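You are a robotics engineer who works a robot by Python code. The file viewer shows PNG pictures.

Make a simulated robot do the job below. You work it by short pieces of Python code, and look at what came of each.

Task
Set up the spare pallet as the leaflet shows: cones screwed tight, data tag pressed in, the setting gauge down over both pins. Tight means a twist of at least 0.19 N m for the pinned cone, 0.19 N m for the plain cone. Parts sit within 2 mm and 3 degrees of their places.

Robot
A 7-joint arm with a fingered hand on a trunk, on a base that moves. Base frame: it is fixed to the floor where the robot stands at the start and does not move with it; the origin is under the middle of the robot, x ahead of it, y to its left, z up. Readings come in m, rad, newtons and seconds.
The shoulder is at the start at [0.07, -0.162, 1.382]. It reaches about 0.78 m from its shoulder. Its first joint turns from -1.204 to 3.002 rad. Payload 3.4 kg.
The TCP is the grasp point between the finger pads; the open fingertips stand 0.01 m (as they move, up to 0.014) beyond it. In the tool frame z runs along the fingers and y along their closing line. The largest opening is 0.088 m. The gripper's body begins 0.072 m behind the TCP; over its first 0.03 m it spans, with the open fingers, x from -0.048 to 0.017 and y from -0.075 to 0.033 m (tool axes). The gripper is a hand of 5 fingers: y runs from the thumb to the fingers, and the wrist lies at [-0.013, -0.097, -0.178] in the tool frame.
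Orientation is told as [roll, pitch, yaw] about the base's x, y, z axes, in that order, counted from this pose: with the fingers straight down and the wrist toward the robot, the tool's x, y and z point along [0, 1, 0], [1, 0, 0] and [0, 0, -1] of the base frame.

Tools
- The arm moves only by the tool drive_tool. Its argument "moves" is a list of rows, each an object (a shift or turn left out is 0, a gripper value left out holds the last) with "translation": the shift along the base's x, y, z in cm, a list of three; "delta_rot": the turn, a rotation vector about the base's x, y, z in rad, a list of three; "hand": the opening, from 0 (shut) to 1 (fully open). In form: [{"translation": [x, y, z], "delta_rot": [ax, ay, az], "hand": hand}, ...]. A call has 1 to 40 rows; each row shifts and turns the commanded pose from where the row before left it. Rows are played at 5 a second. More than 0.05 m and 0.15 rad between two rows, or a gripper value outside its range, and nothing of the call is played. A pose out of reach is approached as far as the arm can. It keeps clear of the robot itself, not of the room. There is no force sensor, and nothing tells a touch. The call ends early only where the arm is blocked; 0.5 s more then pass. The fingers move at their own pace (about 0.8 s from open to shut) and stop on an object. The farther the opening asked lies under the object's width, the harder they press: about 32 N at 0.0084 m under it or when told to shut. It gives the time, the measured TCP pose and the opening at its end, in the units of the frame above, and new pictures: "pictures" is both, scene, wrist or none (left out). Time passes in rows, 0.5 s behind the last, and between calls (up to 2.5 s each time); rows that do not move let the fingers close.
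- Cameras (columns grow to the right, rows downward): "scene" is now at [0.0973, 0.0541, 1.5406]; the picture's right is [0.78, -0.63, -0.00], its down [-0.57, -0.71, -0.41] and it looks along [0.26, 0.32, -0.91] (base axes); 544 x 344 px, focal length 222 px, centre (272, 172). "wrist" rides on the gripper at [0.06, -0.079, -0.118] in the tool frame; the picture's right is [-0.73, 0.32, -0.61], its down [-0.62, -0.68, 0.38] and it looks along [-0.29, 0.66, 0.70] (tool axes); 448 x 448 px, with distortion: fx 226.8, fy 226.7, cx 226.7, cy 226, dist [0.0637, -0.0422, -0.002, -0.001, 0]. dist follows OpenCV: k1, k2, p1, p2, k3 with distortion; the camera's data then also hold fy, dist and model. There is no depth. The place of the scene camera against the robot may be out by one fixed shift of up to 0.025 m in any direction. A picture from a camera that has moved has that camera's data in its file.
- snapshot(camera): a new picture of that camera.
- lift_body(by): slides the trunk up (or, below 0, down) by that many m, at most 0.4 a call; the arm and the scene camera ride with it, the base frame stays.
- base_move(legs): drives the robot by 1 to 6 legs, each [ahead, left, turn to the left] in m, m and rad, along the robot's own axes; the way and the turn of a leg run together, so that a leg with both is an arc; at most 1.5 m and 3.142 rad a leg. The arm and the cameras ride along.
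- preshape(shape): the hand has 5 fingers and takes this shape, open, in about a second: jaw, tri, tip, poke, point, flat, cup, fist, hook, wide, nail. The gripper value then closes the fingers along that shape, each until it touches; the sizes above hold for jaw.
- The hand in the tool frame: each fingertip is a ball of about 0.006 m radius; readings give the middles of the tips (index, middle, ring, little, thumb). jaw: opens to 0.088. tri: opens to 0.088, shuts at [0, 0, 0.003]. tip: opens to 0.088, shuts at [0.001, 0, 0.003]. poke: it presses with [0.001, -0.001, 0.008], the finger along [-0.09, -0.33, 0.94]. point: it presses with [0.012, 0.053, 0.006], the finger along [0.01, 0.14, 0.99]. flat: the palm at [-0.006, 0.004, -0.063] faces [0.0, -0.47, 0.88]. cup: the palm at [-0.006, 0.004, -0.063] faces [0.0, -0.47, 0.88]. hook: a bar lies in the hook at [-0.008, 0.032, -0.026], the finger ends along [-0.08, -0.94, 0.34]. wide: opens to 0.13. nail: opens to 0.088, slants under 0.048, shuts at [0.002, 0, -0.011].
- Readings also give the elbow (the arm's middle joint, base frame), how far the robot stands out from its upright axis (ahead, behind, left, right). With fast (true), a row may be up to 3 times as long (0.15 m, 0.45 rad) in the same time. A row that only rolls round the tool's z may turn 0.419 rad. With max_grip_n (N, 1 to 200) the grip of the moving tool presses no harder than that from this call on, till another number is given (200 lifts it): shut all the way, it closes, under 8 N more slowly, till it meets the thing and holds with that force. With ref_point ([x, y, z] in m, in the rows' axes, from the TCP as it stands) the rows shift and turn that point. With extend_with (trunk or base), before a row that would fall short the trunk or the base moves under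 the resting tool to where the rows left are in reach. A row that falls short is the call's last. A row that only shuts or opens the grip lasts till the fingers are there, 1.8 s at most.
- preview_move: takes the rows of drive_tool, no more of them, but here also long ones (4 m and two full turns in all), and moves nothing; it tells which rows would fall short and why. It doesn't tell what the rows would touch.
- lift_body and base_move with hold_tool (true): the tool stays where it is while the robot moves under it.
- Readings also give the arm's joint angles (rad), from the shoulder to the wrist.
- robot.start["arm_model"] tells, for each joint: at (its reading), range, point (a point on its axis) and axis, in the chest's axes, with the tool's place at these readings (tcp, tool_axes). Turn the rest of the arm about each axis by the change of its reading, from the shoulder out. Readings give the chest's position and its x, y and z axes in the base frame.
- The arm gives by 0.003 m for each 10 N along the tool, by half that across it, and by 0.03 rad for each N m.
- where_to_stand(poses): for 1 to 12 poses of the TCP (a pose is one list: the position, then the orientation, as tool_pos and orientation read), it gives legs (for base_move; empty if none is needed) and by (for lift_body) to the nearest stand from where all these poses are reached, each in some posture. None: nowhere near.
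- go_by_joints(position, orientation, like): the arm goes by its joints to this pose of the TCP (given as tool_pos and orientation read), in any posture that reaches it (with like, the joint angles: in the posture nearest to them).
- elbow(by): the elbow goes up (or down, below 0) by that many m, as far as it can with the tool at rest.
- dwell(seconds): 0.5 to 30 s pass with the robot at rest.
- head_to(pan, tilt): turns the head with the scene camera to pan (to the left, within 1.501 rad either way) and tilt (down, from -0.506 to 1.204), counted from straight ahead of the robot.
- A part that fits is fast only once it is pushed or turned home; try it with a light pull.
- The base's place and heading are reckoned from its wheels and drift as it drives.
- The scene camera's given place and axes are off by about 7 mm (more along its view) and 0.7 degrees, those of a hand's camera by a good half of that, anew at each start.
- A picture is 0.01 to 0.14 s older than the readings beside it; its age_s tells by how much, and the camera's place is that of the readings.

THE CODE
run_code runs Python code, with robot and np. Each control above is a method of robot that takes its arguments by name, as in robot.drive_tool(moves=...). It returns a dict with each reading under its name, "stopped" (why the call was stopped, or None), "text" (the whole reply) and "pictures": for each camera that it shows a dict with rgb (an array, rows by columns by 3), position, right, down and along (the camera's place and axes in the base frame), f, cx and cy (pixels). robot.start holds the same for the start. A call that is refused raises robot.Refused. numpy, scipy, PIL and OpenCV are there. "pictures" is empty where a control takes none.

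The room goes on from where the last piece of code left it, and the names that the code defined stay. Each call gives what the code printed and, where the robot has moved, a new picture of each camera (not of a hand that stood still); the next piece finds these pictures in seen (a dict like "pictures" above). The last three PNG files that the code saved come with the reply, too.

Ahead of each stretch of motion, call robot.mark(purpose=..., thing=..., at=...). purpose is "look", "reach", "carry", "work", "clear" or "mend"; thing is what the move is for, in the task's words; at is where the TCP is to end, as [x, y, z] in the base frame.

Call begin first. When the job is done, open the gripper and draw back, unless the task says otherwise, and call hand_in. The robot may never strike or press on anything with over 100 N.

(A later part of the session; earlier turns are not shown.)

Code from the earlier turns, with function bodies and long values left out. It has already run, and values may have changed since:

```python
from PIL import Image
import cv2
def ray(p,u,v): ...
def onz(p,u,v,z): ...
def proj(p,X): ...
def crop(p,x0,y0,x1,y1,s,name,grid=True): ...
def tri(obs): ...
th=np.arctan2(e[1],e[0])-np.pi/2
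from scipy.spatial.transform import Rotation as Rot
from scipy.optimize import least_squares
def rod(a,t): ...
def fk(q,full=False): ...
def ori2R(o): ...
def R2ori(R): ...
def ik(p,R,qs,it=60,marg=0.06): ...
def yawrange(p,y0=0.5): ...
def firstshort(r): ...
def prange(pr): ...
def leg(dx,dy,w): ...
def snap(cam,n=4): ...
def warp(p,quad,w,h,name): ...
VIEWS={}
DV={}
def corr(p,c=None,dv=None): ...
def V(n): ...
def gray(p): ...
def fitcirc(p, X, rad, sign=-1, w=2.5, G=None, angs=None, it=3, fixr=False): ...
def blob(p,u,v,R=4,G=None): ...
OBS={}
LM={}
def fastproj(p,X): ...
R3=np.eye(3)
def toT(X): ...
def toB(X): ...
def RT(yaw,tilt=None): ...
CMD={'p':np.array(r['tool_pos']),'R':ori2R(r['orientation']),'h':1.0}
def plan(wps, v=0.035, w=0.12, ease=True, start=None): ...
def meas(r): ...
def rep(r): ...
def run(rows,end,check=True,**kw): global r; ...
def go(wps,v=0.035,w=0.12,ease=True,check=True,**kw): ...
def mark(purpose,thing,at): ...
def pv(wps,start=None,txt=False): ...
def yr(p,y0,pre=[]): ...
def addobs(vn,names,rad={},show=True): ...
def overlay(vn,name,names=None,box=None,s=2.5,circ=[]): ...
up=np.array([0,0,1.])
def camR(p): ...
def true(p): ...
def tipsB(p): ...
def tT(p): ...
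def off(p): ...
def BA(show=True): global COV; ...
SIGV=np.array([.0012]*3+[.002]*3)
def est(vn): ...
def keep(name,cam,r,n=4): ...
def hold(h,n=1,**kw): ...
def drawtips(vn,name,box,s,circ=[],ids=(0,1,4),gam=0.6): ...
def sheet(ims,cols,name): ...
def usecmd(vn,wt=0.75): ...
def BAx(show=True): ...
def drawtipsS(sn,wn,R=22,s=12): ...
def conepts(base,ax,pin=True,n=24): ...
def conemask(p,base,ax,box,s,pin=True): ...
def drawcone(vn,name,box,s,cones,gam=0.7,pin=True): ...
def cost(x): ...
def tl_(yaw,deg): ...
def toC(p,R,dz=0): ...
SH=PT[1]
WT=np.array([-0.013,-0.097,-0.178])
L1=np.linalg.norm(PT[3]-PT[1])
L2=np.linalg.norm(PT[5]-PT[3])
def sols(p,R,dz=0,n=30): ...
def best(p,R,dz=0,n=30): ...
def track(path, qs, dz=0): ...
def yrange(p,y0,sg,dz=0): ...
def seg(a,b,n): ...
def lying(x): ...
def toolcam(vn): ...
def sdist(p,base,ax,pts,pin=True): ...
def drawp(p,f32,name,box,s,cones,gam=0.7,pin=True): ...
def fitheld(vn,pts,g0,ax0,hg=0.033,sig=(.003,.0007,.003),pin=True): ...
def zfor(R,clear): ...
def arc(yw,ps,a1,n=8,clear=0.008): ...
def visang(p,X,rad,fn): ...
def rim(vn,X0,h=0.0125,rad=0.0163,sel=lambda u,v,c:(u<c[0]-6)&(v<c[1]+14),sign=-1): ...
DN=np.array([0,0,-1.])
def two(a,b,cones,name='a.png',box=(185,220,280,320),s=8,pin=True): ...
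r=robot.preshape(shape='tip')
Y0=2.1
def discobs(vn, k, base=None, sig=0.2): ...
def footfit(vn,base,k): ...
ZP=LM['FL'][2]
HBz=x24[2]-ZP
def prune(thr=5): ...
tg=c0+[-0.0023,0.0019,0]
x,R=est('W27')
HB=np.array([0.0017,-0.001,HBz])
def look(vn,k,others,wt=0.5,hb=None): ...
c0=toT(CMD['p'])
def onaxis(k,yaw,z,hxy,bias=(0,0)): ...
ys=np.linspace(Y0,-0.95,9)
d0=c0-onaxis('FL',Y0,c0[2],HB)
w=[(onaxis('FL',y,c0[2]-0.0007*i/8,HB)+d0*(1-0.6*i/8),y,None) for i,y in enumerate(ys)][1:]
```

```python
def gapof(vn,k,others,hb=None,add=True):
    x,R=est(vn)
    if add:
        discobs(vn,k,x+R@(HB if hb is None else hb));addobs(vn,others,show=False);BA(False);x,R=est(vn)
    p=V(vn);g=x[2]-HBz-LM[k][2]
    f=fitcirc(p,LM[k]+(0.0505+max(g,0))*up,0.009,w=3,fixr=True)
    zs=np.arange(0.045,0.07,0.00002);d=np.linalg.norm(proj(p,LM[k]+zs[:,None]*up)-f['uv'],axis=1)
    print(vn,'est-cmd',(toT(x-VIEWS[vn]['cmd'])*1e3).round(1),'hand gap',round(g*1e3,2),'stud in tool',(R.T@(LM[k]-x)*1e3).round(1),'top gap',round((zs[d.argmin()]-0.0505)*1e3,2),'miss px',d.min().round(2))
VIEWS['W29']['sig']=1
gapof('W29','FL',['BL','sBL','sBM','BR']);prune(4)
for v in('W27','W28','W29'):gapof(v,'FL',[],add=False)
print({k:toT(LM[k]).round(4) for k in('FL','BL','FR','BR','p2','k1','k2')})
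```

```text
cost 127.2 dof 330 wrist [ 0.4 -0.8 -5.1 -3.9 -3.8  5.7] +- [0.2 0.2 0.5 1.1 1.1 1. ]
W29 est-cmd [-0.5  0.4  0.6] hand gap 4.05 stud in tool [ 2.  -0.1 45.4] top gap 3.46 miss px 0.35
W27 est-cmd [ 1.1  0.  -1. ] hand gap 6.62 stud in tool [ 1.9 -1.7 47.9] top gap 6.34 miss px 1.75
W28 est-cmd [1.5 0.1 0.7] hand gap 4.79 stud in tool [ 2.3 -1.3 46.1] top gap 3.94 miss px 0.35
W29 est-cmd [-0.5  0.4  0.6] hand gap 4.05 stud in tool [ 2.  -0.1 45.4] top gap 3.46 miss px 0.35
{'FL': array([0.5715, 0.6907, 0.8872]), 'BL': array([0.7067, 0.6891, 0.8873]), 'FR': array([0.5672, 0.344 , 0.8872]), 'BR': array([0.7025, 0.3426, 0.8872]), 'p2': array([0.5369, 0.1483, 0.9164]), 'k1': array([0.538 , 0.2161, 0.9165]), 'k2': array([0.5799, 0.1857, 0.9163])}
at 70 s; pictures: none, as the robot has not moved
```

```python
def rolls(y0,y1,w):
    tot=abs(y1-y0);n=int(np.ceil(tot/w+1));sp=np.ones(n);sp[0]=sp[-1]=0.5
    return [{'delta_rot':[0,0,float(d)]} for d in sp/sp.sum()*(y1-y0)]
def yawnow():return R2ori(R3@CMD['R'])[2]
NV=[30]
def stroke(k,yhi,ylo,z,bias,grip=12,wt=0.2,hopen=0.42,ynow=None,pre=True):
    y=YAW[0];p=np.r_[toT(LM[k])[:2]-bias,z]
    rows=[]
    if pre:
        rows+=[{'hand':hopen}]
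        d=toB(p)-CMD['p']
        if np.linalg.norm(d)>2e-4:
            s=np.sign(yhi-y)*min(0.12,abs(yhi-y));rows+=[{'translation':[float(v) for v in d*100],'delta_rot':[0,0,float(s)]}];y+=s
        rows+=rolls(y,yhi,0.35)+[{'hand':0.33}]
    rows+=[{'hand':0.0}]+rolls(yhi,ylo,wt)
    res=run(rows,{'p':toB(p),'R':RT(ylo),'h':0.0},max_grip_n=grip)
    if res is not None:YAW[0]=ylo
    return res
def shot(k,others,add=True):
    vn='W%d'%NV[0];NV[0]+=1
    keep(vn,'wrist',r);usecmd(vn,0.5);DV[vn]=np.zeros(6);VIEWS[vn]['sig']=1
    gapof(vn,k,others,hb=np.array([0.0007,0.0006,HBz]));print('  tips',r['fingertips'][0],r['fingertips'][4],'q',r['joint angles']);return vn
YAW=[-0.95];BFL=np.array([0.00045,0.00025])
c0=toT(CMD['p']);print(c0)
stroke('FL',2.45,-0.7,c0[2],BFL)
v=shot('FL',['BL','sBL','sBM']);two('W29',v,[(HB,DN)],box=(155,230,255,320))
```

```text
[0.57022518 0.68909145 0.93201098]
t 79.5 p [0.5719 0.6902 0.9319] o [-0.    -0.002 -0.701] err mm [ 0.9 -0.3 -0.1] mrad [-1. -2. -1.] gap 0.0115 stop None
cost 132.2 dof 338 wrist [ 0.4 -0.7 -5.2 -3.6 -3.8  5.5] +- [0.2 0.2 0.4 1.1 1.  1. ]
W30 est-cmd [ 1.7  0.7 -0.7] hand gap 2.7 stud in tool [-1.2 -0.8 44. ] top gap 2.98 miss px 0.15
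  tips [-0.0003, 0.0111, 0.0037] [-0.0009, -0.0138, 0.0012] q [1.693, 0.038, -2.276, 1.539, 1.363, -1.428, 2.632]
at 79 s; pictures: scene, wrist, a.png
```

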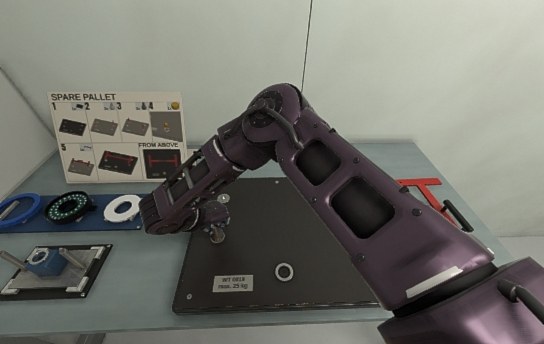

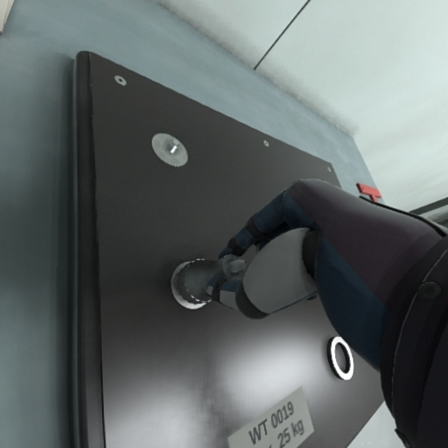

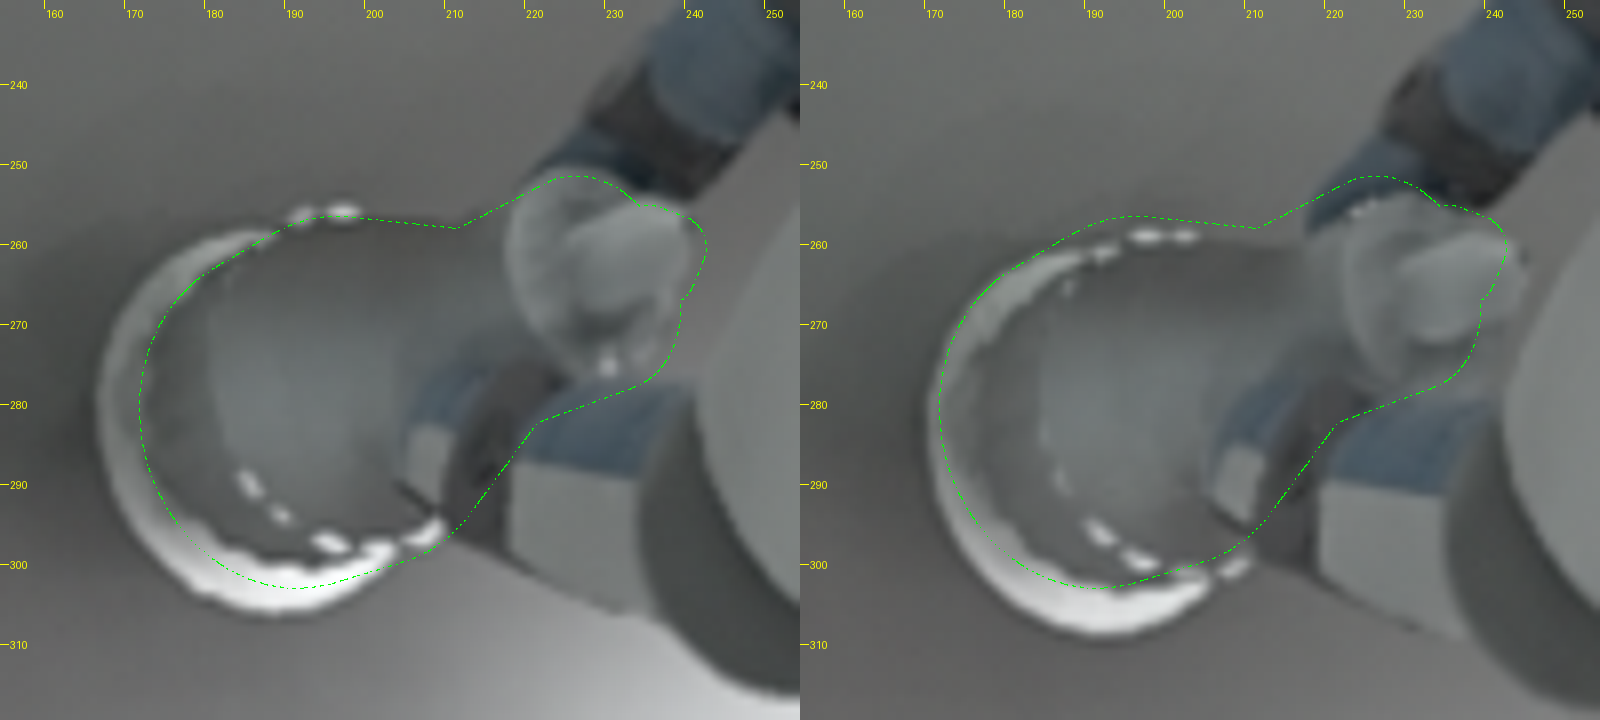

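```python
BFL=np.array([0.0013,0.0005])
for i in range(3):
    z=toT(CMD['p'])[2]-0.0004
    if stroke('FL',2.5,-0.6,z,BFL) is None or r['stopped']:break
    v=shot('FL',['BL','sBL','sBM'])
two('W30',v,[(HB,DN)],box=(155,230,255,320))
```

```text
t 82.9 p [0.5707 0.6897 0.9318] o [-1.000e-03 -3.000e-03  1.448e+00] err mm [ 0.6 -0.6  0.2] mrad [   0.   -4. 2048.] gap 0.0371 stop None
sBM out
cost 242.3 dof 344 wrist [ 0.3 -0.8 -5.2 -3.7 -3.4  5.4] +- [0.2 0.2 0.4 1.  1.  1. ]
W31 est-cmd [-0.   0.1  0.5] hand gap 3.54 stud in tool [-1.1  0.6 44.9] top gap 2.64 miss px 0.03
  tips [-0.0001, 0.0235, 0.0028] [0.0, -0.0252, 0.0017] q [1.836, 0.382, -2.553, 1.702, 1.606, -0.042, 0.201]
NOT RUN would fall short: row 8, 9, 10, 11, 12, 13, 14, 15, 16, 17, 18, 19, 20, 21, 22 (row 8: joint 5, 6 at its end (1 is at the shoulder); short by 0.001 m and 0.332 rad; another posture of the arm reaches the last pose; with extend_with the robot looks for a place from which the rows are in reach)
fingertips at the last pose, as now bent (base frame): [[0.278, 0.872, 0.929], [0.292, 0.847, 0.972], [0.305, 0.848, 0.979], [0.314, 0.849, 0.984], [0.29, 0.825, 0.93]]
at 83 s; pictures: scene, wrist, a.png
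```

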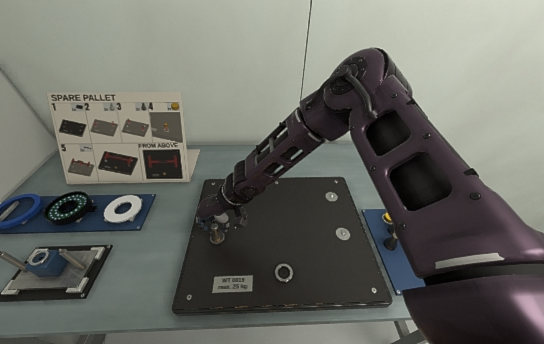

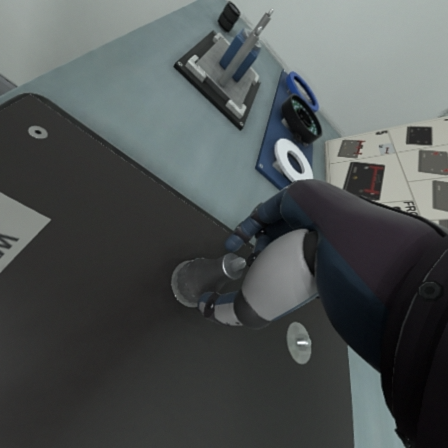

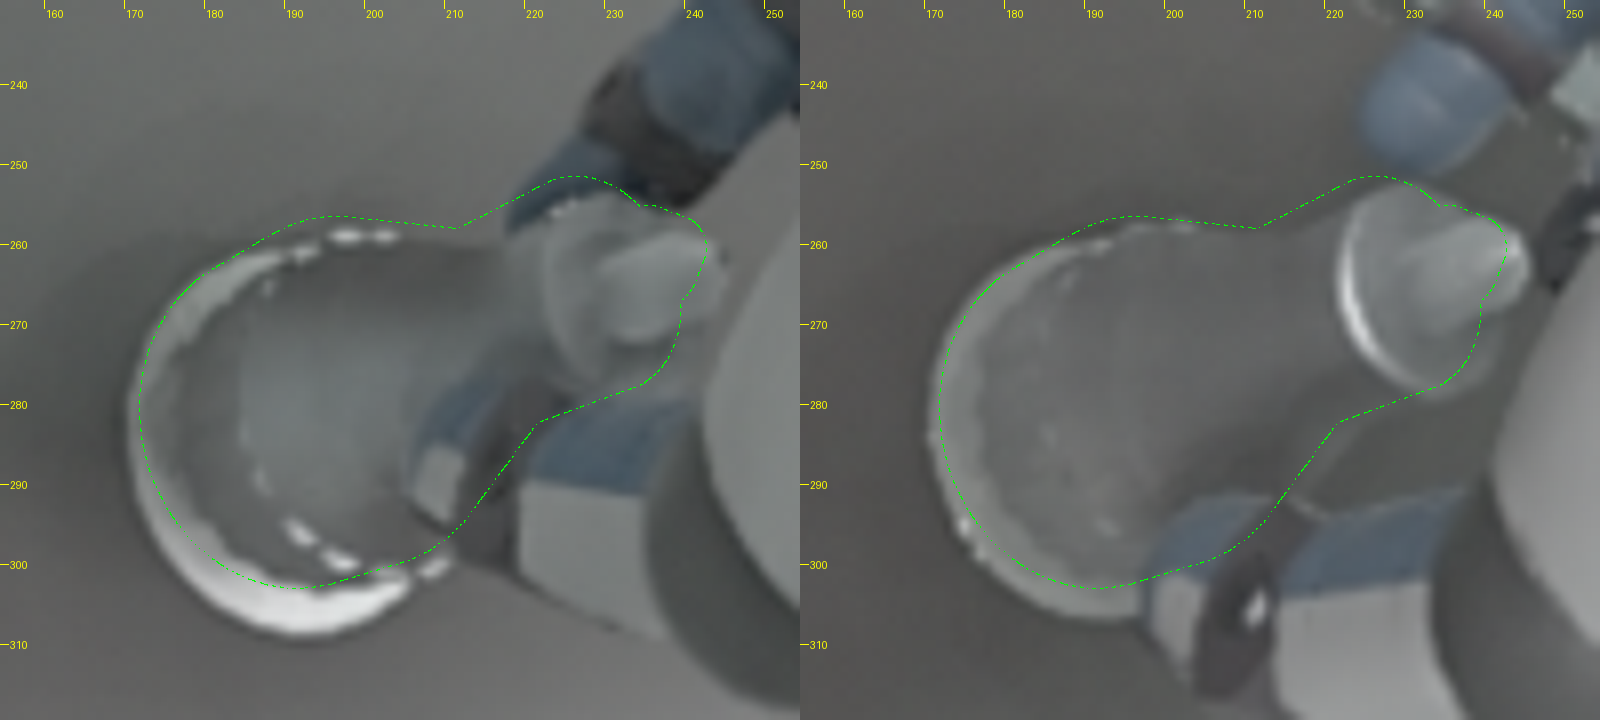

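```python
print(r['text'])
for k in('sBL','sBM'):OBS.pop(('W31',k),None)
addobs('W31',['sFL']);BA(False);gapof('W31','FL',[],add=False)
print(np.cumsum([0.12]+[x['delta_rot'][2] for x in rolls(-0.58,2.5,0.35)])-0.7)
```

```text
time_s: 82.9
tool_pos: [0.2838, 0.849, 0.9318]
orientation: [-0.001, -0.003, 1.817]
finger_gap: 0.0371
shape: tip
fingertips: [[-0.0001, 0.0235, 0.0028], [-0.008, -0.0036, -0.039], [-0.0207, -0.006, -0.0476], [-0.0297, -0.0072, -0.0522], [0.0, -0.0252, 0.0017]]
joint angles: [1.836, 0.382, -2.553, 1.702, 1.606, -0.042, 0.201]
elbow: [0.337, 0.5851, 1.3073]
out of reach, approached as far as the arm can: row 9 (row 9: joint 3 at its end (1 is at the shoulder); short by 0.0 m and 0.192 rad)
joints allow a turn about the tool's z of: [0.0, 0.0]
trunk travel left (down, up): [-0.739, 0.201]
robot x, y, heading: [-0.1062, 0.5345, 0.746]
stands out: [0.555, 0.261, 0.261, 0.336]
chest position: [-0.1063, 0.5348, 1.2553]
chest axes: [[0.7355, 0.6775, -0.0011], [-0.6775, 0.7355, 0.0013], [0.0017, -0.0002, 1.0]]
head pan, tilt: [-0.419, 0.749]
W31 sFL [ 37.6 131.4] -> [ 37.34 131.87]
cost 133.0 dof 344 wrist [ 0.4 -0.8 -5.2 -3.6 -3.8  5.6] +- [0.2 0.2 0.4 1.  1.  1. ]
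W31 est-cmd [0.1 0.1 0.5] hand gap 3.51 stud in tool [-1.   0.5 44.8] top gap 2.76 miss px 0.13
[-0.58       -0.40888889 -0.06666667  0.27555556  0.61777778  0.96
  1.30222222  1.64444444  1.98666667  2.32888889  2.5       ]
at 83 s; pictures: none, as the robot has not moved
```

```python
q=robot.preview_move(moves=[{'delta_rot':[0,0,0]}]);T=np.array(q['fingertips at the last pose, as now bent (base frame)']);d=T[0]-T[4];print('cmd yaw',np.arctan2(d[1],d[0])-th)
CH=np.array([-0.1062,0.5345,1.235]);CR=np.array(r['chest axes']).T
def q6map(k,z=0.93):
    p=np.r_[toT(LM[k])[:2],z];print(k)
    ys=np.arange(-1.8,3.01,0.3);print('   yaw ',' '.join('%5.1f'%y for y in ys))
    for ez in(1.10,1.14,1.18,1.22,1.26,1.30):
        row=[]
        for y in ys:
            pc,Rc=toC(p,RT(y));Wp=pc+Rc@WT;a7=Rc@[0,0.602,0.798];D=Wp-SH;d=np.linalg.norm(D)
            if d>L1+L2-0.004:row.append('  far');continue
            n=D/d;a=(L1**2-L2**2+d*d)/(2*d);rr=np.sqrt(L1**2-a*a);e1=np.cross(n,[0,0,1]);e1/=np.linalg.norm(e1);e2=np.cross(e1,n)
            s=(ez-CH[2]-(SH+a*n)[2])/(rr*e2[2])
            if abs(s)>1:row.append('    -');continue
            E=SH+a*n+rr*(np.sqrt(1-s*s)*e1+s*e2);f=(Wp-E)/L2;row.append('%5.2f'%np.arccos(f@a7))
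        print('%.2f   '%ez,' '.join(row))
for k in('FL','BR','BL','FR'):q6map(k)
```

```text
cmd yaw 1.4521003801266152
FL
   yaw   -1.8  -1.5  -1.2  -0.9  -0.6  -0.3   0.0   0.3   0.6   0.9   1.2   1.5   1.8   2.1   2.4   2.7   3.0
1.10     2.22  2.19  2.14  2.06  1.96  1.82  1.64  1.44  1.24  1.06  0.96  0.99  1.12  1.31  1.54  1.77  1.98
1.14     2.09  2.06  2.02  1.95  1.86  1.73  1.56  1.36  1.14  0.94  0.82  0.83  0.95  1.15  1.37  1.59  1.79
1.18     1.93  1.91  1.88  1.82  1.74  1.62  1.46  1.26  1.04  0.82  0.68  0.67  0.80  1.00  1.23  1.45  1.65
1.22     1.77  1.75  1.72  1.67  1.60  1.49  1.35  1.16  0.93  0.70  0.52  0.50  0.65  0.88  1.12  1.34  1.54
1.26     1.55  1.55  1.53  1.49  1.43  1.34  1.21  1.03  0.82  0.57  0.36  0.34  0.53  0.79  1.04  1.28     -
1.30        -     -  1.26  1.26  1.22  1.15  1.04  0.89  0.68  0.43  0.18  0.20  0.48  0.78     -     -     -
BR
   yaw   -1.8  -1.5  -1.2  -0.9  -0.6  -0.3   0.0   0.3   0.6   0.9   1.2   1.5   1.8   2.1   2.4   2.7   3.0
1.10     2.00  1.91  1.78  1.62  1.44  1.24  1.07  0.97  0.98  1.11  1.32  1.58     -   far   far   far   far
1.14     1.90  1.81  1.69  1.54  1.35  1.14  0.95  0.82  0.82  0.95  1.16  1.40  1.67   far   far   far   far
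1.18     1.77  1.69  1.58  1.43  1.25  1.04  0.83  0.68  0.66  0.80  1.01  1.27  1.53   far   far   far   far
1.22     1.62  1.55  1.45  1.31  1.14  0.92  0.70  0.53  0.50  0.66  0.90  1.17  1.46   far   far   far   far
1.26     1.42  1.37  1.29  1.16  1.00  0.79  0.56  0.36  0.34  0.55  0.83  1.16     -   far   far   far   far
1.30        -  1.10  1.06  0.97  0.83  0.63  0.40  0.15  0.24  0.55     -     -     -   far   far   far   far
BL
   yaw   -1.8  -1.5  -1.2  -0.9  -0.6  -0.3   0.0   0.3   0.6   0.9   1.2   1.5   1.8   2.1   2.4   2.7   3.0
1.10      far   far   far     -  1.62  1.49  1.33  1.16  1.02  0.96  1.02  1.23   far   far   far   far   far
1.14      far   far   far  1.62  1.54  1.41  1.24  1.06  0.90  0.81  0.86  1.04   far   far   far   far   far
1.18      far   far   far  1.51  1.43  1.30  1.14  0.95  0.76  0.66  0.70  0.90   far   far   far   far   far
1.22      far   far   far  1.33  1.29  1.17  1.01  0.81  0.62  0.49  0.56  0.79   far   far   far   far   far
1.26      far   far   far     -  1.06  0.98  0.84  0.65  0.44  0.31  0.46     -   far   far   far   far   far
1.30      far   far   far     -     -     -  0.56  0.39  0.17  0.24     -     -   far   far   far   far   far
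FR
   yaw   -1.8  -1.5  -1.2  -0.9  -0.6  -0.3   0.0   0.3   0.6   0.9   1.2   1.5   1.8   2.1   2.4   2.7   3.0
1.10     2.19  2.12  2.00  1.83  1.62  1.39  1.16  1.01  0.96  1.03  1.17  1.35  1.54  1.73  1.89  2.03  2.13
1.14     2.06  2.00  1.90  1.75  1.55  1.31  1.07  0.88  0.81  0.86  1.01  1.19  1.39  1.57  1.73  1.86  1.96
1.18     1.92  1.87  1.78  1.65  1.46  1.23  0.98  0.76  0.65  0.70  0.85  1.04  1.24  1.42  1.58  1.71  1.81
1.22     1.76  1.72  1.65  1.54  1.37  1.14  0.89  0.64  0.50  0.53  0.70  0.91  1.11  1.29  1.45  1.57  1.66
1.26     1.59  1.56  1.50  1.41  1.26  1.05  0.80  0.53  0.33  0.36  0.56  0.79  1.00  1.18  1.32  1.43  1.51
1.30     1.39  1.36  1.32  1.25  1.13  0.95  0.71  0.43  0.16  0.21  0.46  0.70  0.91  1.09  1.22  1.31  1.36
at 83 s; pictures: scene, wrist
```

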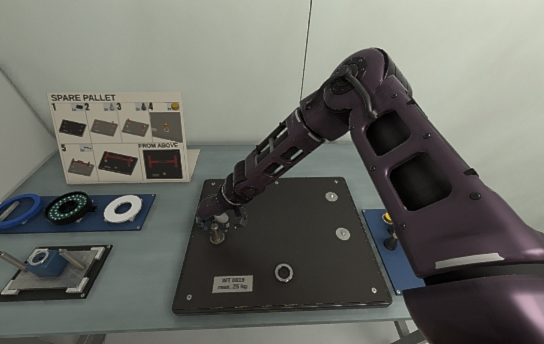

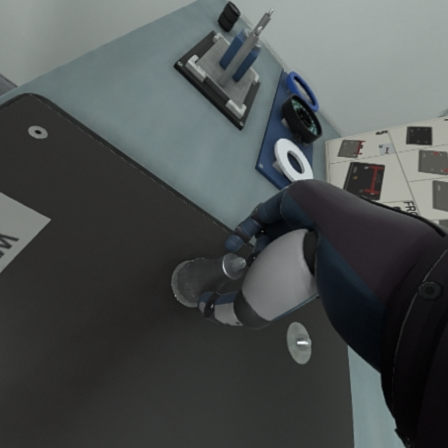

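```python
YAW[0]=1.45;CMD.update(R=RT(1.45),h=0.42)
mark('mend','elbow back down from its limit',toT(CMD['p']))
r=robot.elbow(by=-0.09);rep(r);print(r['joint angles'],r['elbow'])
mark('work','screw the pinned cone on the front-left stud',toT(CMD['p']))
def stroke(k,yhi,ylo,z,bias,grip=12,wt=0.2,wr=0.28,hopen=0.42,pre=True):
    y=YAW[0];p=np.r_[toT(LM[k])[:2]-bias,z];rows=[]
    if pre:
        if CMD['h']<0.3:rows+=[{'hand':hopen}]
        d=toB(p)-CMD['p']
        if np.linalg.norm(d)>2e-4:
            s=np.sign(yhi-y)*min(0.12,abs(yhi-y));rows+=[{'translation':[float(v) for v in d*100],'delta_rot':[0,0,float(s)]}];y+=s
        else:p=toT(CMD['p'])
        if abs(yhi-y)>1e-3:rows+=rolls(y,yhi,wr)
    rows+=[{'hand':0.0}]+rolls(yhi,ylo,wt)
    res=run(rows,{'p':toB(p),'R':RT(ylo),'h':0.0},max_grip_n=grip)
    if res is None:return None
    if 'out of reach' in res['text'] or res['stopped']:print('SHORT',res['text']);return None
    YAW[0]=ylo;return res
BFL=np.array([0.0007,0.0003])
if stroke('FL',2.6,0.0,toT(CMD['p'])[2]-0.0005,BFL):
    v=shot('FL',['BL','sBL','sBM']);print(r['elbow']);two('W30',v,[(HB,DN)],box=(155,230,255,320))
```

```text
t 84.3 p [0.5705 0.6898 0.9322] o [-3.000e-03 -1.000e-03  1.448e+00] err mm [ 0.4 -0.4  0.6] mrad [ 1. -3. -2.] gap 0.0371 stop None
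[1.63, 0.639, -2.028, 1.759, 1.473, -0.503, 0.089] [0.3567, 0.5256, 1.2187]
t 90.6 p [0.5719 0.6894 0.9318] o [ 0.007 -0.005 -0.004] err mm [ 1.1 -1.   0.7] mrad [ 7. -5. -4.] gap 0.0111 stop None
cost 213.1 dof 352 wrist [ 0.3 -0.8 -5.3 -3.8 -3.2  5.4] +- [0.2 0.2 0.4 1.  1.  0.9]
W32 est-cmd [ 1.   0.5 -0.1] hand gap 2.26 stud in tool [-0.5 -0.7 43.6] top gap 2.26 miss px 0.1
  tips [0.0006, 0.0109, 0.0045] [-0.0002, -0.0127, 0.002] q [1.588, 0.347, -2.044, 1.864, 0.826, -1.408, 2.117]
[0.3332, 0.6064, 1.224]
at 91 s; pictures: scene, wrist, a.png
```

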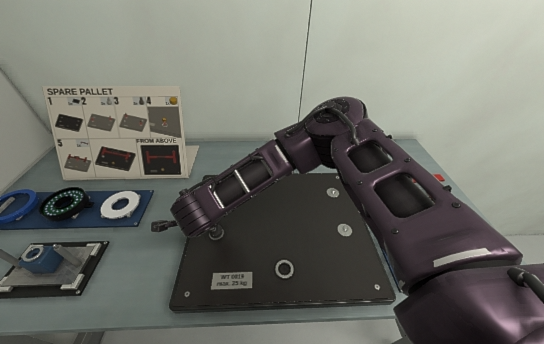

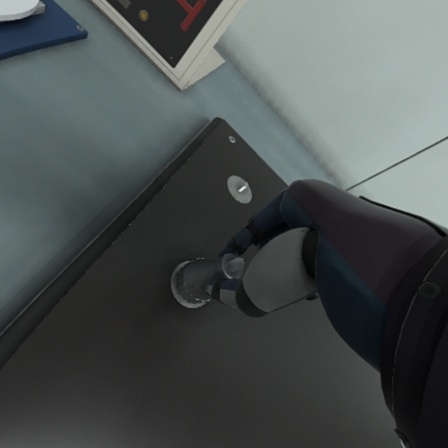

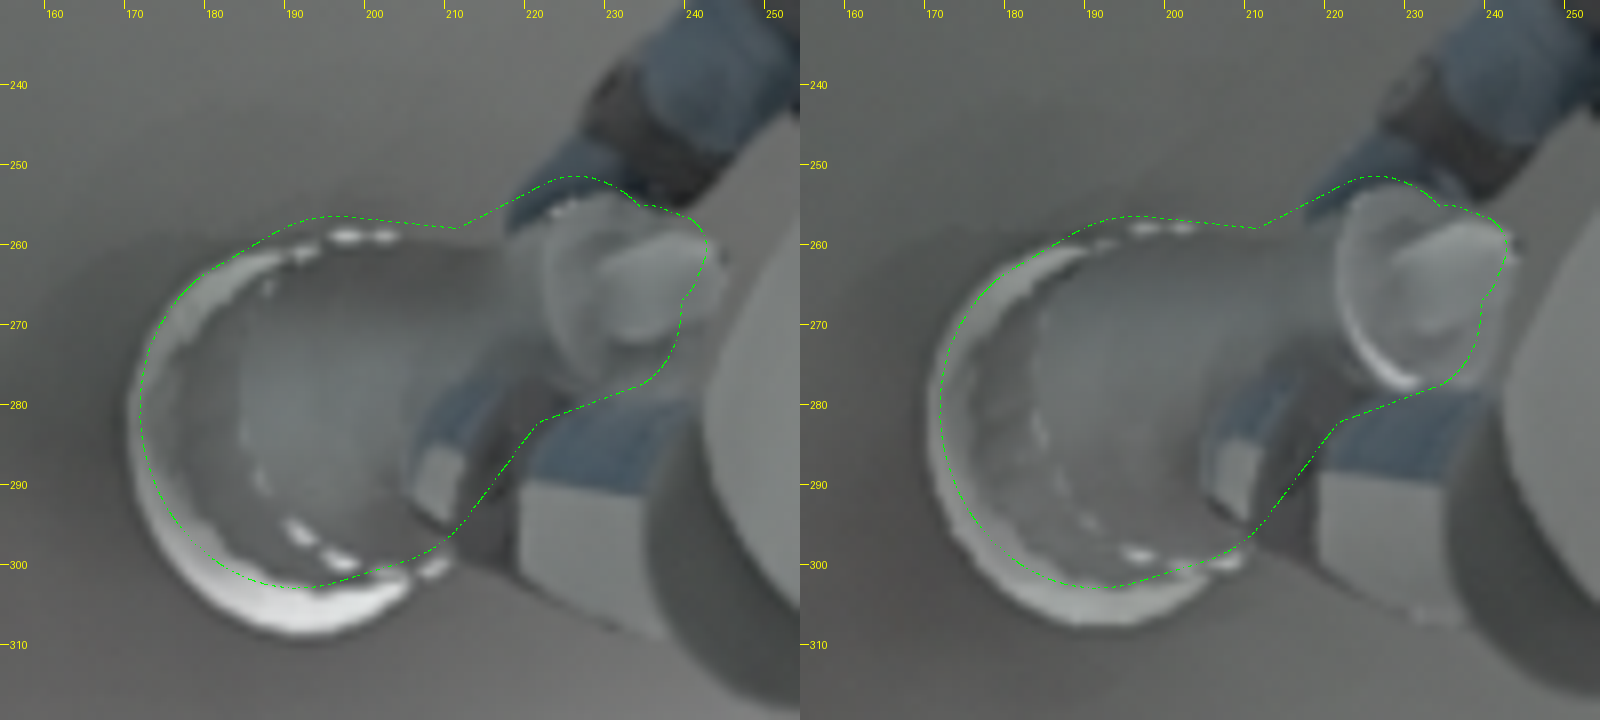

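```python
OBS.pop(('W32','sBM'));BA(False)
def regview(vn,drop=True):
    ks=[k for v,k in OBS if v==vn];UV=np.array([OBS[vn,k][0] for k in ks]);SG=np.array([OBS[vn,k][1] for k in ks])[:,None];L=np.array([LM[k] for k in ks])
    slim={k:x for k,x in VIEWS[vn].items() if k not in('rgb','f32')}
    so=least_squares(lambda d:np.r_[((fastproj(corr(slim,None,d*1e-3),L)-UV)/SG).ravel(),d*1e-3/(SIGV*VIEWS[vn].get('sig',1))],np.zeros(6),loss='soft_l1',f_scale=2)
    DV[vn]=so.x*1e-3;e=np.abs(so.fun[:2*len(ks)]).reshape(-1,2).max(1)
    if e.max()>3:print('  large residuals',dict(zip(ks,e.round(1))))
    if drop:
        for k in ks:del OBS[vn,k]
def shot(k,others,hz=None):
    vn='W%d'%NV[0];NV[0]+=1
    keep(vn,'wrist',r);usecmd(vn,0.5);DV[vn]=np.zeros(6);VIEWS[vn]['sig']=1
    x,R=est(vn);discobs(vn,k,np.r_[LM[k][:2],max(x[2]-HBz,LM[k][2])]);addobs(vn,others,show=False);regview(vn)
    gapof(vn,k,others,add=False);print('  tips',r['fingertips'][0],r['fingertips'][4],'q',r['joint angles']);return vn
gapof('W32','FL',[],add=False)
for i in range(3):
    if not stroke('FL',2.6,0.05,toT(CMD['p'])[2]-0.0005,BFL):break
    v=shot('FL',['BL','sBL'])
two('W32',v,[(HB,DN)],box=(155,230,255,320))
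```

```text
cost 135.4 dof 350 wrist [ 0.4 -0.8 -5.2 -3.7 -3.8  5.6] +- [0.2 0.2 0.4 1.  1.  0.9]
W32 est-cmd [ 1.2  0.4 -0.4] hand gap 2.03 stud in tool [-0.4 -0.8 43.4] top gap 2.36 miss px 0.22
t 99.3 p [0.5722 0.6895 0.9315] o [ 0.002 -0.008  0.049] err mm [ 1.6 -0.8  0.9] mrad [ 2. -8. -1.] gap 0.0131 stop None
W33 est-cmd [1.2 0.9 0.3] hand gap 2.14 stud in tool [-0.5 -0.9 43.5] top gap 1.78 miss px 0.11
  tips [-0.0001, 0.0111, 0.0032] [-0.0002, -0.0127, 0.002] q [1.569, 0.375, -2.012, 1.881, 0.794, -1.408, 2.054]
t 107.9 p [0.5732 0.6895 0.93  ] o [ 0.002 -0.005  0.046] err mm [ 2.5 -0.9 -0.1] mrad [ 2. -5. -4.] gap 0.012 stop None
W34 est-cmd [0.6 0.6 0.1] hand gap 1.45 stud in tool [-0.4 -0.1 42.8] top gap 1.3 miss px 0.11
  tips [0.001, 0.0122, 0.0037] [0.0011, -0.012, 0.0031] q [1.585, 0.346, -2.079, 1.859, 0.796, -1.36, 2.1]
t 116.7 p [0.5734 0.6897 0.9295] o [-0.002  0.     0.044] err mm [ 2.7 -0.6 -0.1] mrad [-2. -0. -6.] gap 0.0104 stop None
W35 est-cmd [1.1 0.4 0.2] hand gap 1.06 stud in tool [-0.1 -0.4 42.4] top gap 0.64 miss px 0.21
  tips [0.0, 0.0108, 0.0038] [-0.0002, -0.0127, 0.0022] q [1.557, 0.353, -2.059, 1.85, 0.78, -1.37, 2.086]
at 117 s; pictures: scene, wrist, a.png
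```

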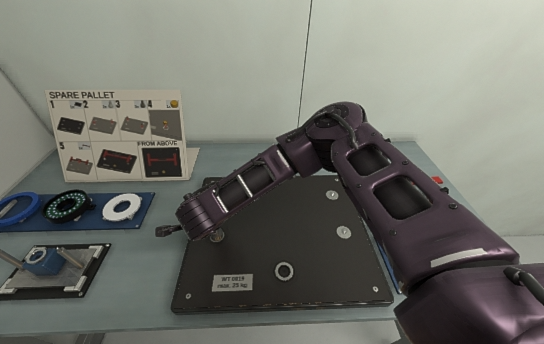

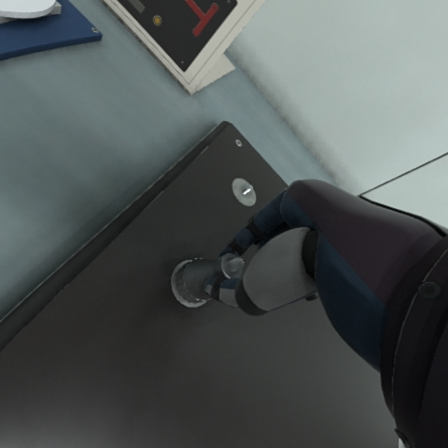

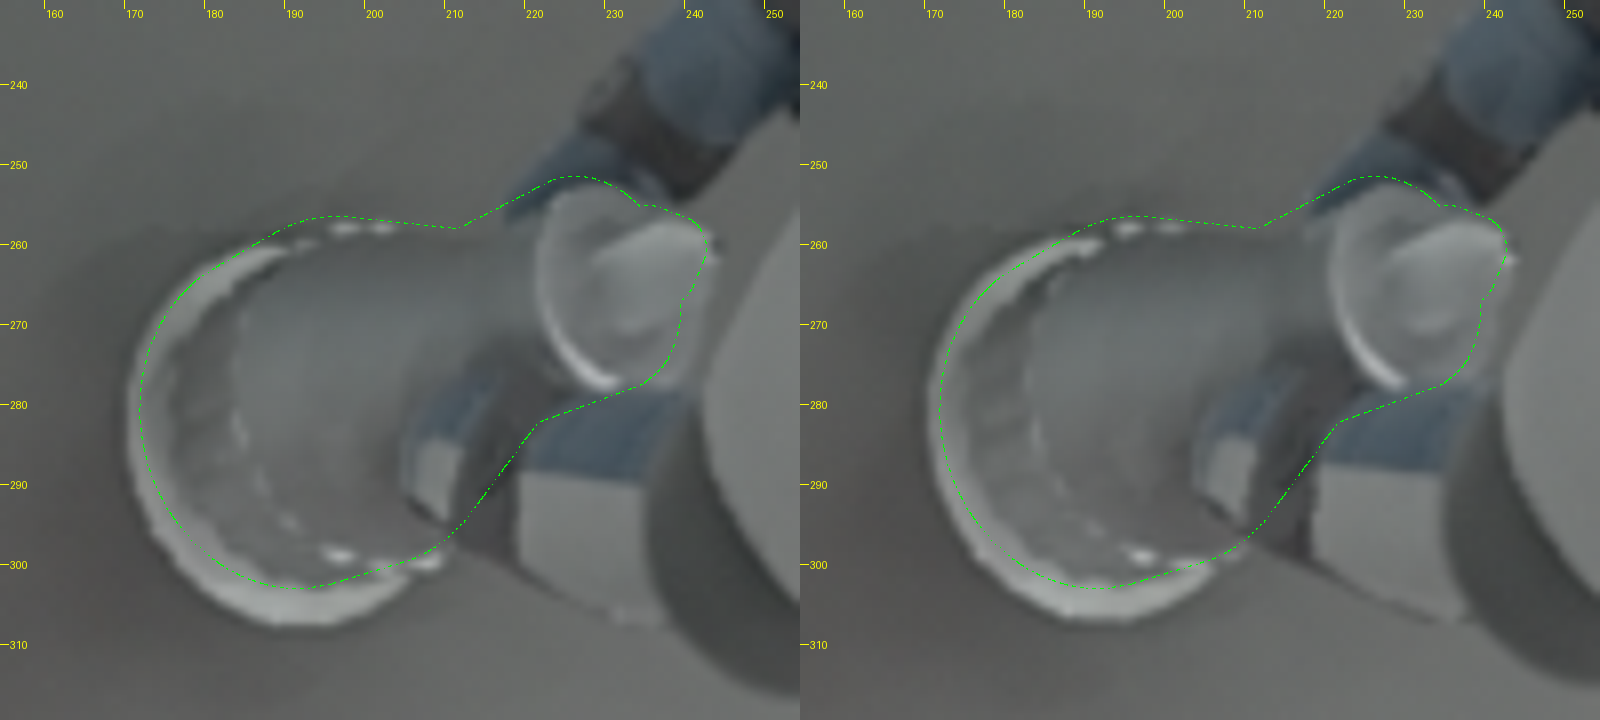

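```python
vs=[v]
for i in range(2):
    if not stroke('FL',2.6,0.05,toT(CMD['p'])[2]-0.0004,BFL,grip=200):break
    vs.append(shot('FL',['BL','sBL']))
    print('  true yaw lag mrad',toT(Rot.from_matrix(est(vs[-1])[1]@CMD['R'].T).as_rotvec())*1e3)
for v in('W33','W34','W35'):print(toT(Rot.from_matrix(est(v)[1]@VIEWS[v]['cmdR'].T).as_rotvec())*1e3)
sheet([drawp(toolcam(v),VIEWS[v]['f32'],'a.png',(165,235,255,315),6,[],gam=.55) for v in vs],3,'a.png')
```

```text
t 125.4 p [0.5731 0.6898 0.9305] o [ 0.001 -0.005  0.043] err mm [ 2.4 -0.5  1.3] mrad [ 1. -5. -7.] gap 0.0089 stop None
W36 est-cmd [ 1.7  1.5 -1. ] hand gap -0.48 stud in tool [-1.1 -1.2 40.8] top gap 0.22 miss px 0.03
  tips [0.0009, 0.0096, 0.0048] [0.0007, -0.0133, 0.0016] q [1.51, 0.367, -2.007, 1.847, 0.747, -1.408, 2.056]
  true yaw lag mrad [-1.08033302 -5.00209509 -6.87618312]
t 134.7 p [0.5712 0.6895 0.9287] o [-0.003 -0.003  0.041] err mm [ 0.5 -0.8 -0.1] mrad [-3. -3. -9.] gap 0.0125 stop None
W37 est-cmd [ 0.9  0.1 -0.5] hand gap -0.38 stud in tool [ 0.3 -0.3 41. ] top gap -0.44 miss px 0.06
  tips [0.0007, 0.0109, 0.0026] [0.0016, -0.012, 0.0009] q [1.546, 0.354, -2.044, 1.85, 0.777, -1.386, 2.077]
  true yaw lag mrad [-2.39311355 -3.15126855 -8.95632541]
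[ 0.57629455 -6.66300373 -2.22209913]
[ 1.31284412 -3.72716949 -2.16462057]
[-0.33457288 -0.60341162 -5.80777746]
at 135 s; pictures: scene, wrist, a.png
```

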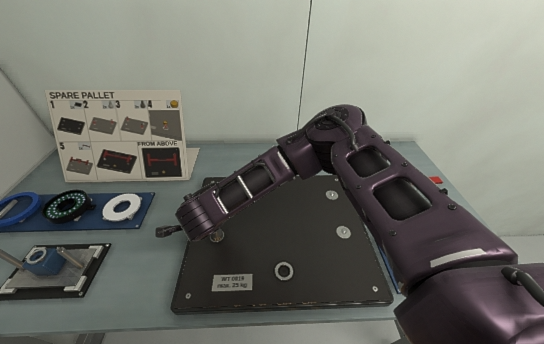

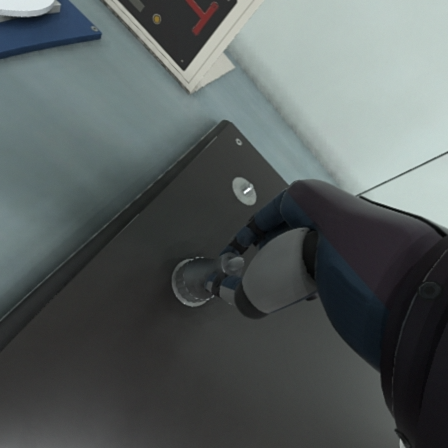

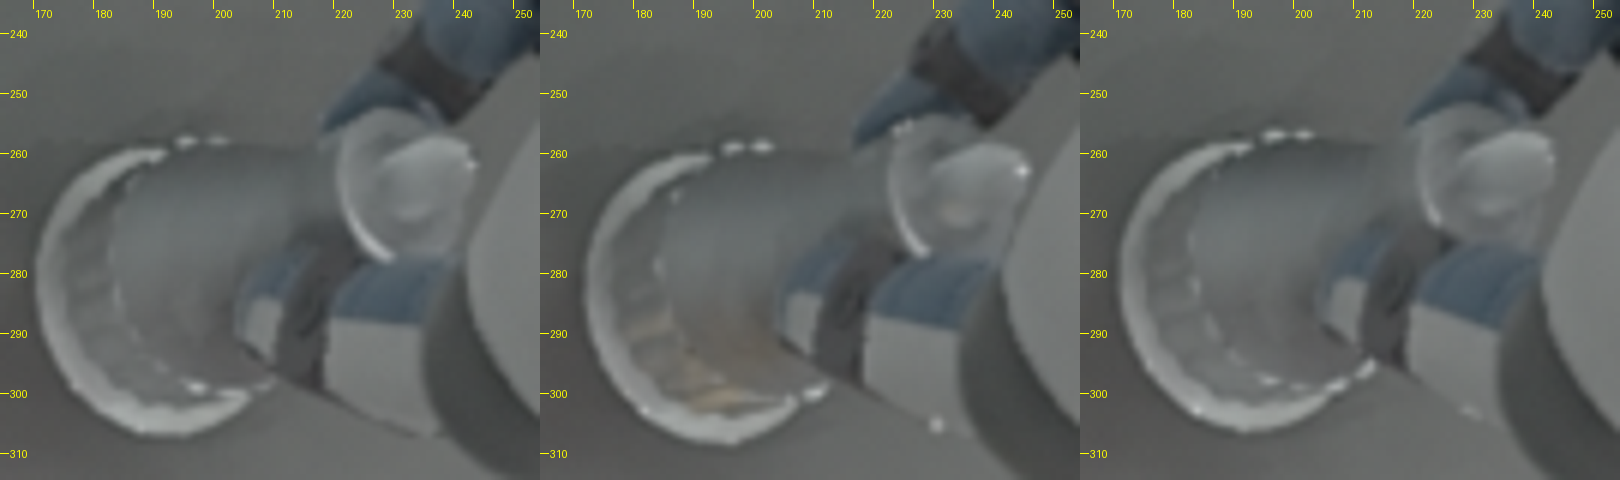

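```python
def lag(v):return (toT(Rot.from_matrix(est(v)[1]@VIEWS[v]['cmdR'].T).as_rotvec())*1e3).round(1)
def knurl(vn,k,h=(0.002,0.011),rad=0.0166,n=720):
    p=V(vn);A=np.linspace(0,2*np.pi,n,endpoint=False);H=np.linspace(h[1]+0.004,h[0]-0.004,60)
    X=LM[k]+rad*np.stack([np.cos(A+th),np.sin(A+th),0*A],1)[None]+H[:,None,None]*up
    uv=fastproj(p,X.reshape(-1,3)).reshape(len(H),n,2)
    return cv2.remap(VIEWS[vn]['f32'],uv[...,0].astype(np.float32),uv[...,1].astype(np.float32),cv2.INTER_CUBIC)
def strips(vs,k,name,a0=60,a1=260):
    ims=[]
    for v in vs:
        s=np.roll(knurl(v,k),-2*a0,1)[:,:2*(a1-a0)];m=np.median(s[15:45]);s=np.clip((s/m-0.55)*280,0,255).astype(np.uint8)
        ims.append(Image.fromarray(s).resize((s.shape[1]*3,120),Image.BICUBIC))
    sheet(ims,1,name)
if stroke('FL',2.6,0.05,toT(CMD['p'])[2],BFL,grip=200):
    vs.append(shot('FL',['BL','sBL']));print('lag',lag(vs[-1]))
sheet([drawp(toolcam(v),VIEWS[v]['f32'],'a.png',(165,235,255,315),6,[],gam=.55) for v in vs[-3:]],3,'a.png')
strips(['W33','W34']+vs,'FL','b.png')
```

```text
t 143.7 p [0.5708 0.6875 0.9294] o [-0.005  0.003  0.044] err mm [ 0.1 -2.8  0.6] mrad [-5.  3. -6.] gap 0.0167 stop None
W38 est-cmd [ 0.8 -0.8 -0.7] hand gap -0.6 stud in tool [ 1.3 -0.  40.7] top gap -0.68 miss px 0.51
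  tips [0.0091, 0.0101, 0.0031] [0.0009, -0.0115, 0.0022] q [1.545, 0.363, -2.035, 1.854, 0.78, -1.388, 2.065]
lag [-4.1  0.2 -8. ]
at 144 s; pictures: scene, wrist, a.png, b.png
```

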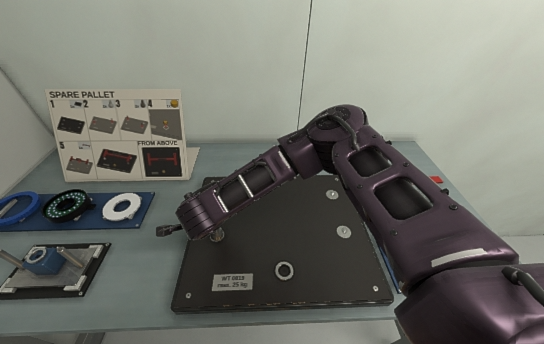

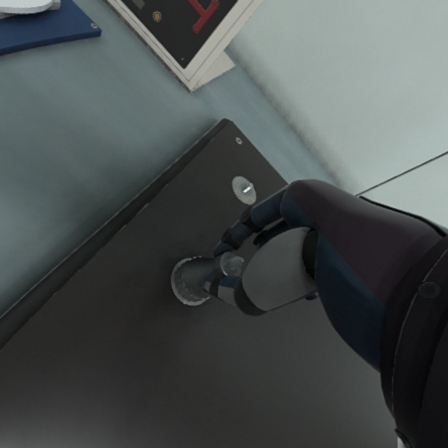

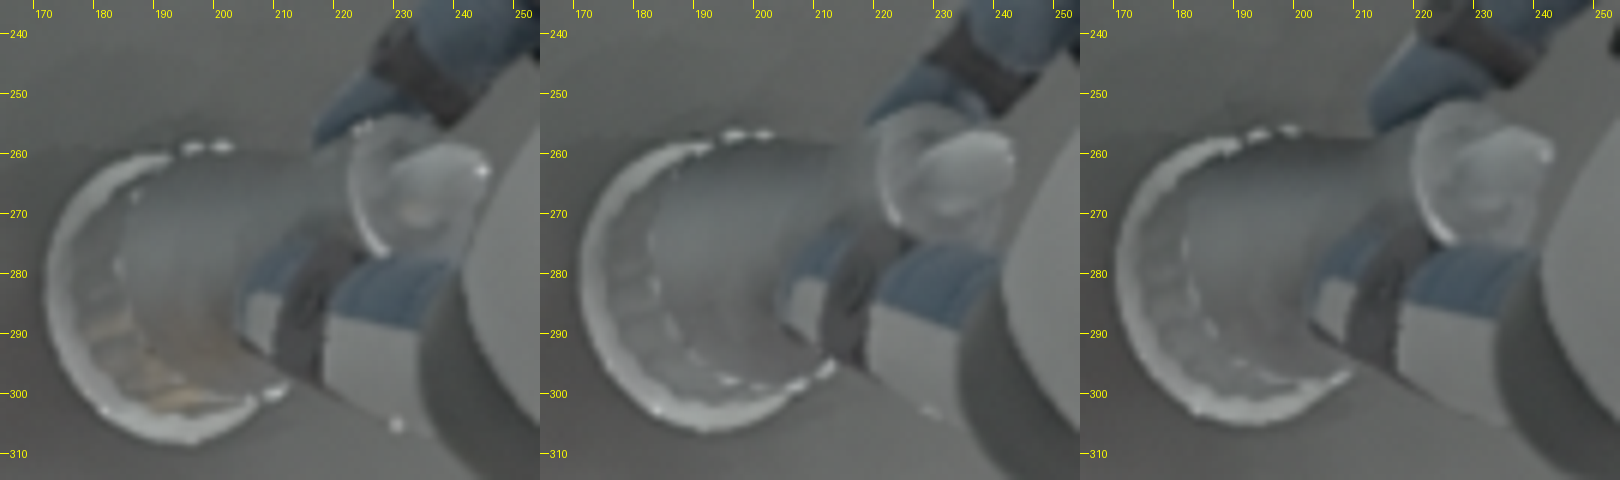

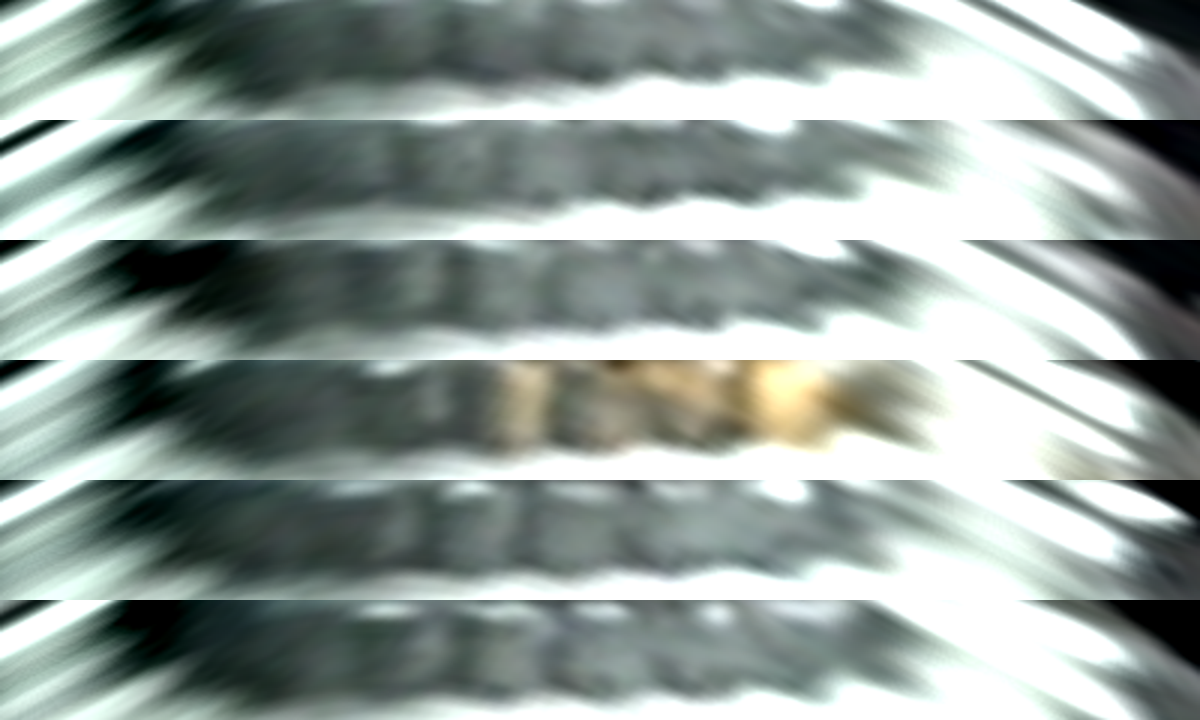

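```python
HANDMASK=np.ones((448,448),np.uint8)*255
cv2.fillPoly(HANDMASK,[np.array([(160,250),(205,225),(240,195),(290,168),(350,178),(448,215),(448,448),(375,448),(365,385),(310,335),(245,345),(165,375),(160,320)])],0)
def depthpt(p,u,v):
    d=ray(p,u,v);o=p['position'];dT=toT(d);oT=toT(o)
    if d[2]<-0.02:
        X=oT+dT*(ZP-oT[2])/dT[2]
        if 0.40<X[0]<0.80 and 0.285<X[1]<0.76:return toB(X)
        X=oT+dT*(0.865-oT[2])/dT[2]
        if 0.37<X[0]<1.02 and -0.1<X[1]<1.45 and not(X[0]>0.81 and X[1]>0.82):return toB(X)
        if X[0]>0.81 and X[1]>0.82 and dT[0]>0.05:
            s=(0.825+0.33*(oT[2]-0.865)-oT[0])/(dT[0]-0.33*dT[2]);Y=oT+s*dT
            if 0.83<Y[1]<1.3:return toB(Y)
    return None
def delta(a,b):
    p=V(a);g0=np.clip(gray(VIEWS[a]),0,255);g1=np.clip(gray(VIEWS[b]),0,255);g1=g1*np.median(g0[HANDMASK>0])/np.median(g1[HANDMASK>0])
    f=lambda g:np.clip(255*(g/255)**.7,0,255).astype(np.uint8)
    P0=cv2.goodFeaturesToTrack(f(g0),300,0.01,6,mask=HANDMASK);P1,st,_=cv2.calcOpticalFlowPyrLK(f(g0),f(g1),P0,None,winSize=(15,15),maxLevel=2,criteria=(3,50,0.001))
    X=[];U=[]
    for u0,u1,s in zip(P0[:,0],P1[:,0],st[:,0]):
        x=depthpt(p,*u0) if s and min(u0)>8 and max(u0)<440 else None
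        if x is not None:X.append(x);U.append(u1)
    X=np.array(X);U=np.array(U);tcp=est(a)[0]
    def res(d):
        Rm=Rot.from_rotvec(toB(d[3:])*1e-3).as_matrix();Xl=(X-tcp-toB(d[:3])*1e-3)@Rm+tcp
        return (fastproj(p,Xl)-U).ravel()
    so=least_squares(res,np.zeros(6),loss='cauchy',f_scale=0.08);s=1.48*np.median(np.abs(so.fun));sd=s*np.sqrt(np.diag(np.linalg.inv(so.jac.T@so.jac)))
    print(a,'->',b,'TCP shift mm',so.x[:3].round(2),'turn mrad',so.x[3:].round(2),'sd',sd.round(2),'n',len(X),'px',round(s,3));return so.x
hold(0.5);v=shot('FL',['BL','sBL']);delta('W38',v);delta('W37','W38');delta('W36','W37');delta('W35','W36')
strips(['W37','W38',v],'FL','b.png')
```

```text
t 145.2 p [0.5709 0.6906 0.9313] o [-0.003  0.003  0.045] err mm [0.3 0.2 2.5] mrad [-3.  3. -5.] gap 0.044 stop None
W39 est-cmd [ 0.6  0.6 -0.5] hand gap -0.41 stud in tool [-0.1  0.1 40.9] top gap -0.72 miss px 0.35
  tips [-0.0001, 0.0288, 0.0025] [0.0002, -0.0294, 0.0016] q [1.543, 0.36, -2.032, 1.85, 0.78, -1.388, 2.063]
W38 -> W39 TCP shift mm [-0.63  1.71  0.68] turn mrad [0.94 1.35 0.31] sd [0.91 0.73 0.66 2.8  1.52 3.02] n 50 px 0.29
W37 -> W38 TCP shift mm [-0.04 -0.64 -0.16] turn mrad [-6.97  3.14  0.05] sd [0.17 0.17 0.5  1.36 1.7  0.62] n 59 px 0.356
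W36 -> W37 TCP shift mm [-0.48 -1.54 -0.05] turn mrad [ 0.4   2.15 -2.  ] sd [0.3  0.28 0.56 1.5  2.11 0.89] n 63 px 0.348
W35 -> W36 TCP shift mm [ 0.09  1.04 -1.31] turn mrad [ 0.01 -3.71 -0.29] sd [0.11 0.11 0.34 0.91 0.85 0.31] n 64 px 0.167
at 145 s; pictures: scene, wrist, b.png
```

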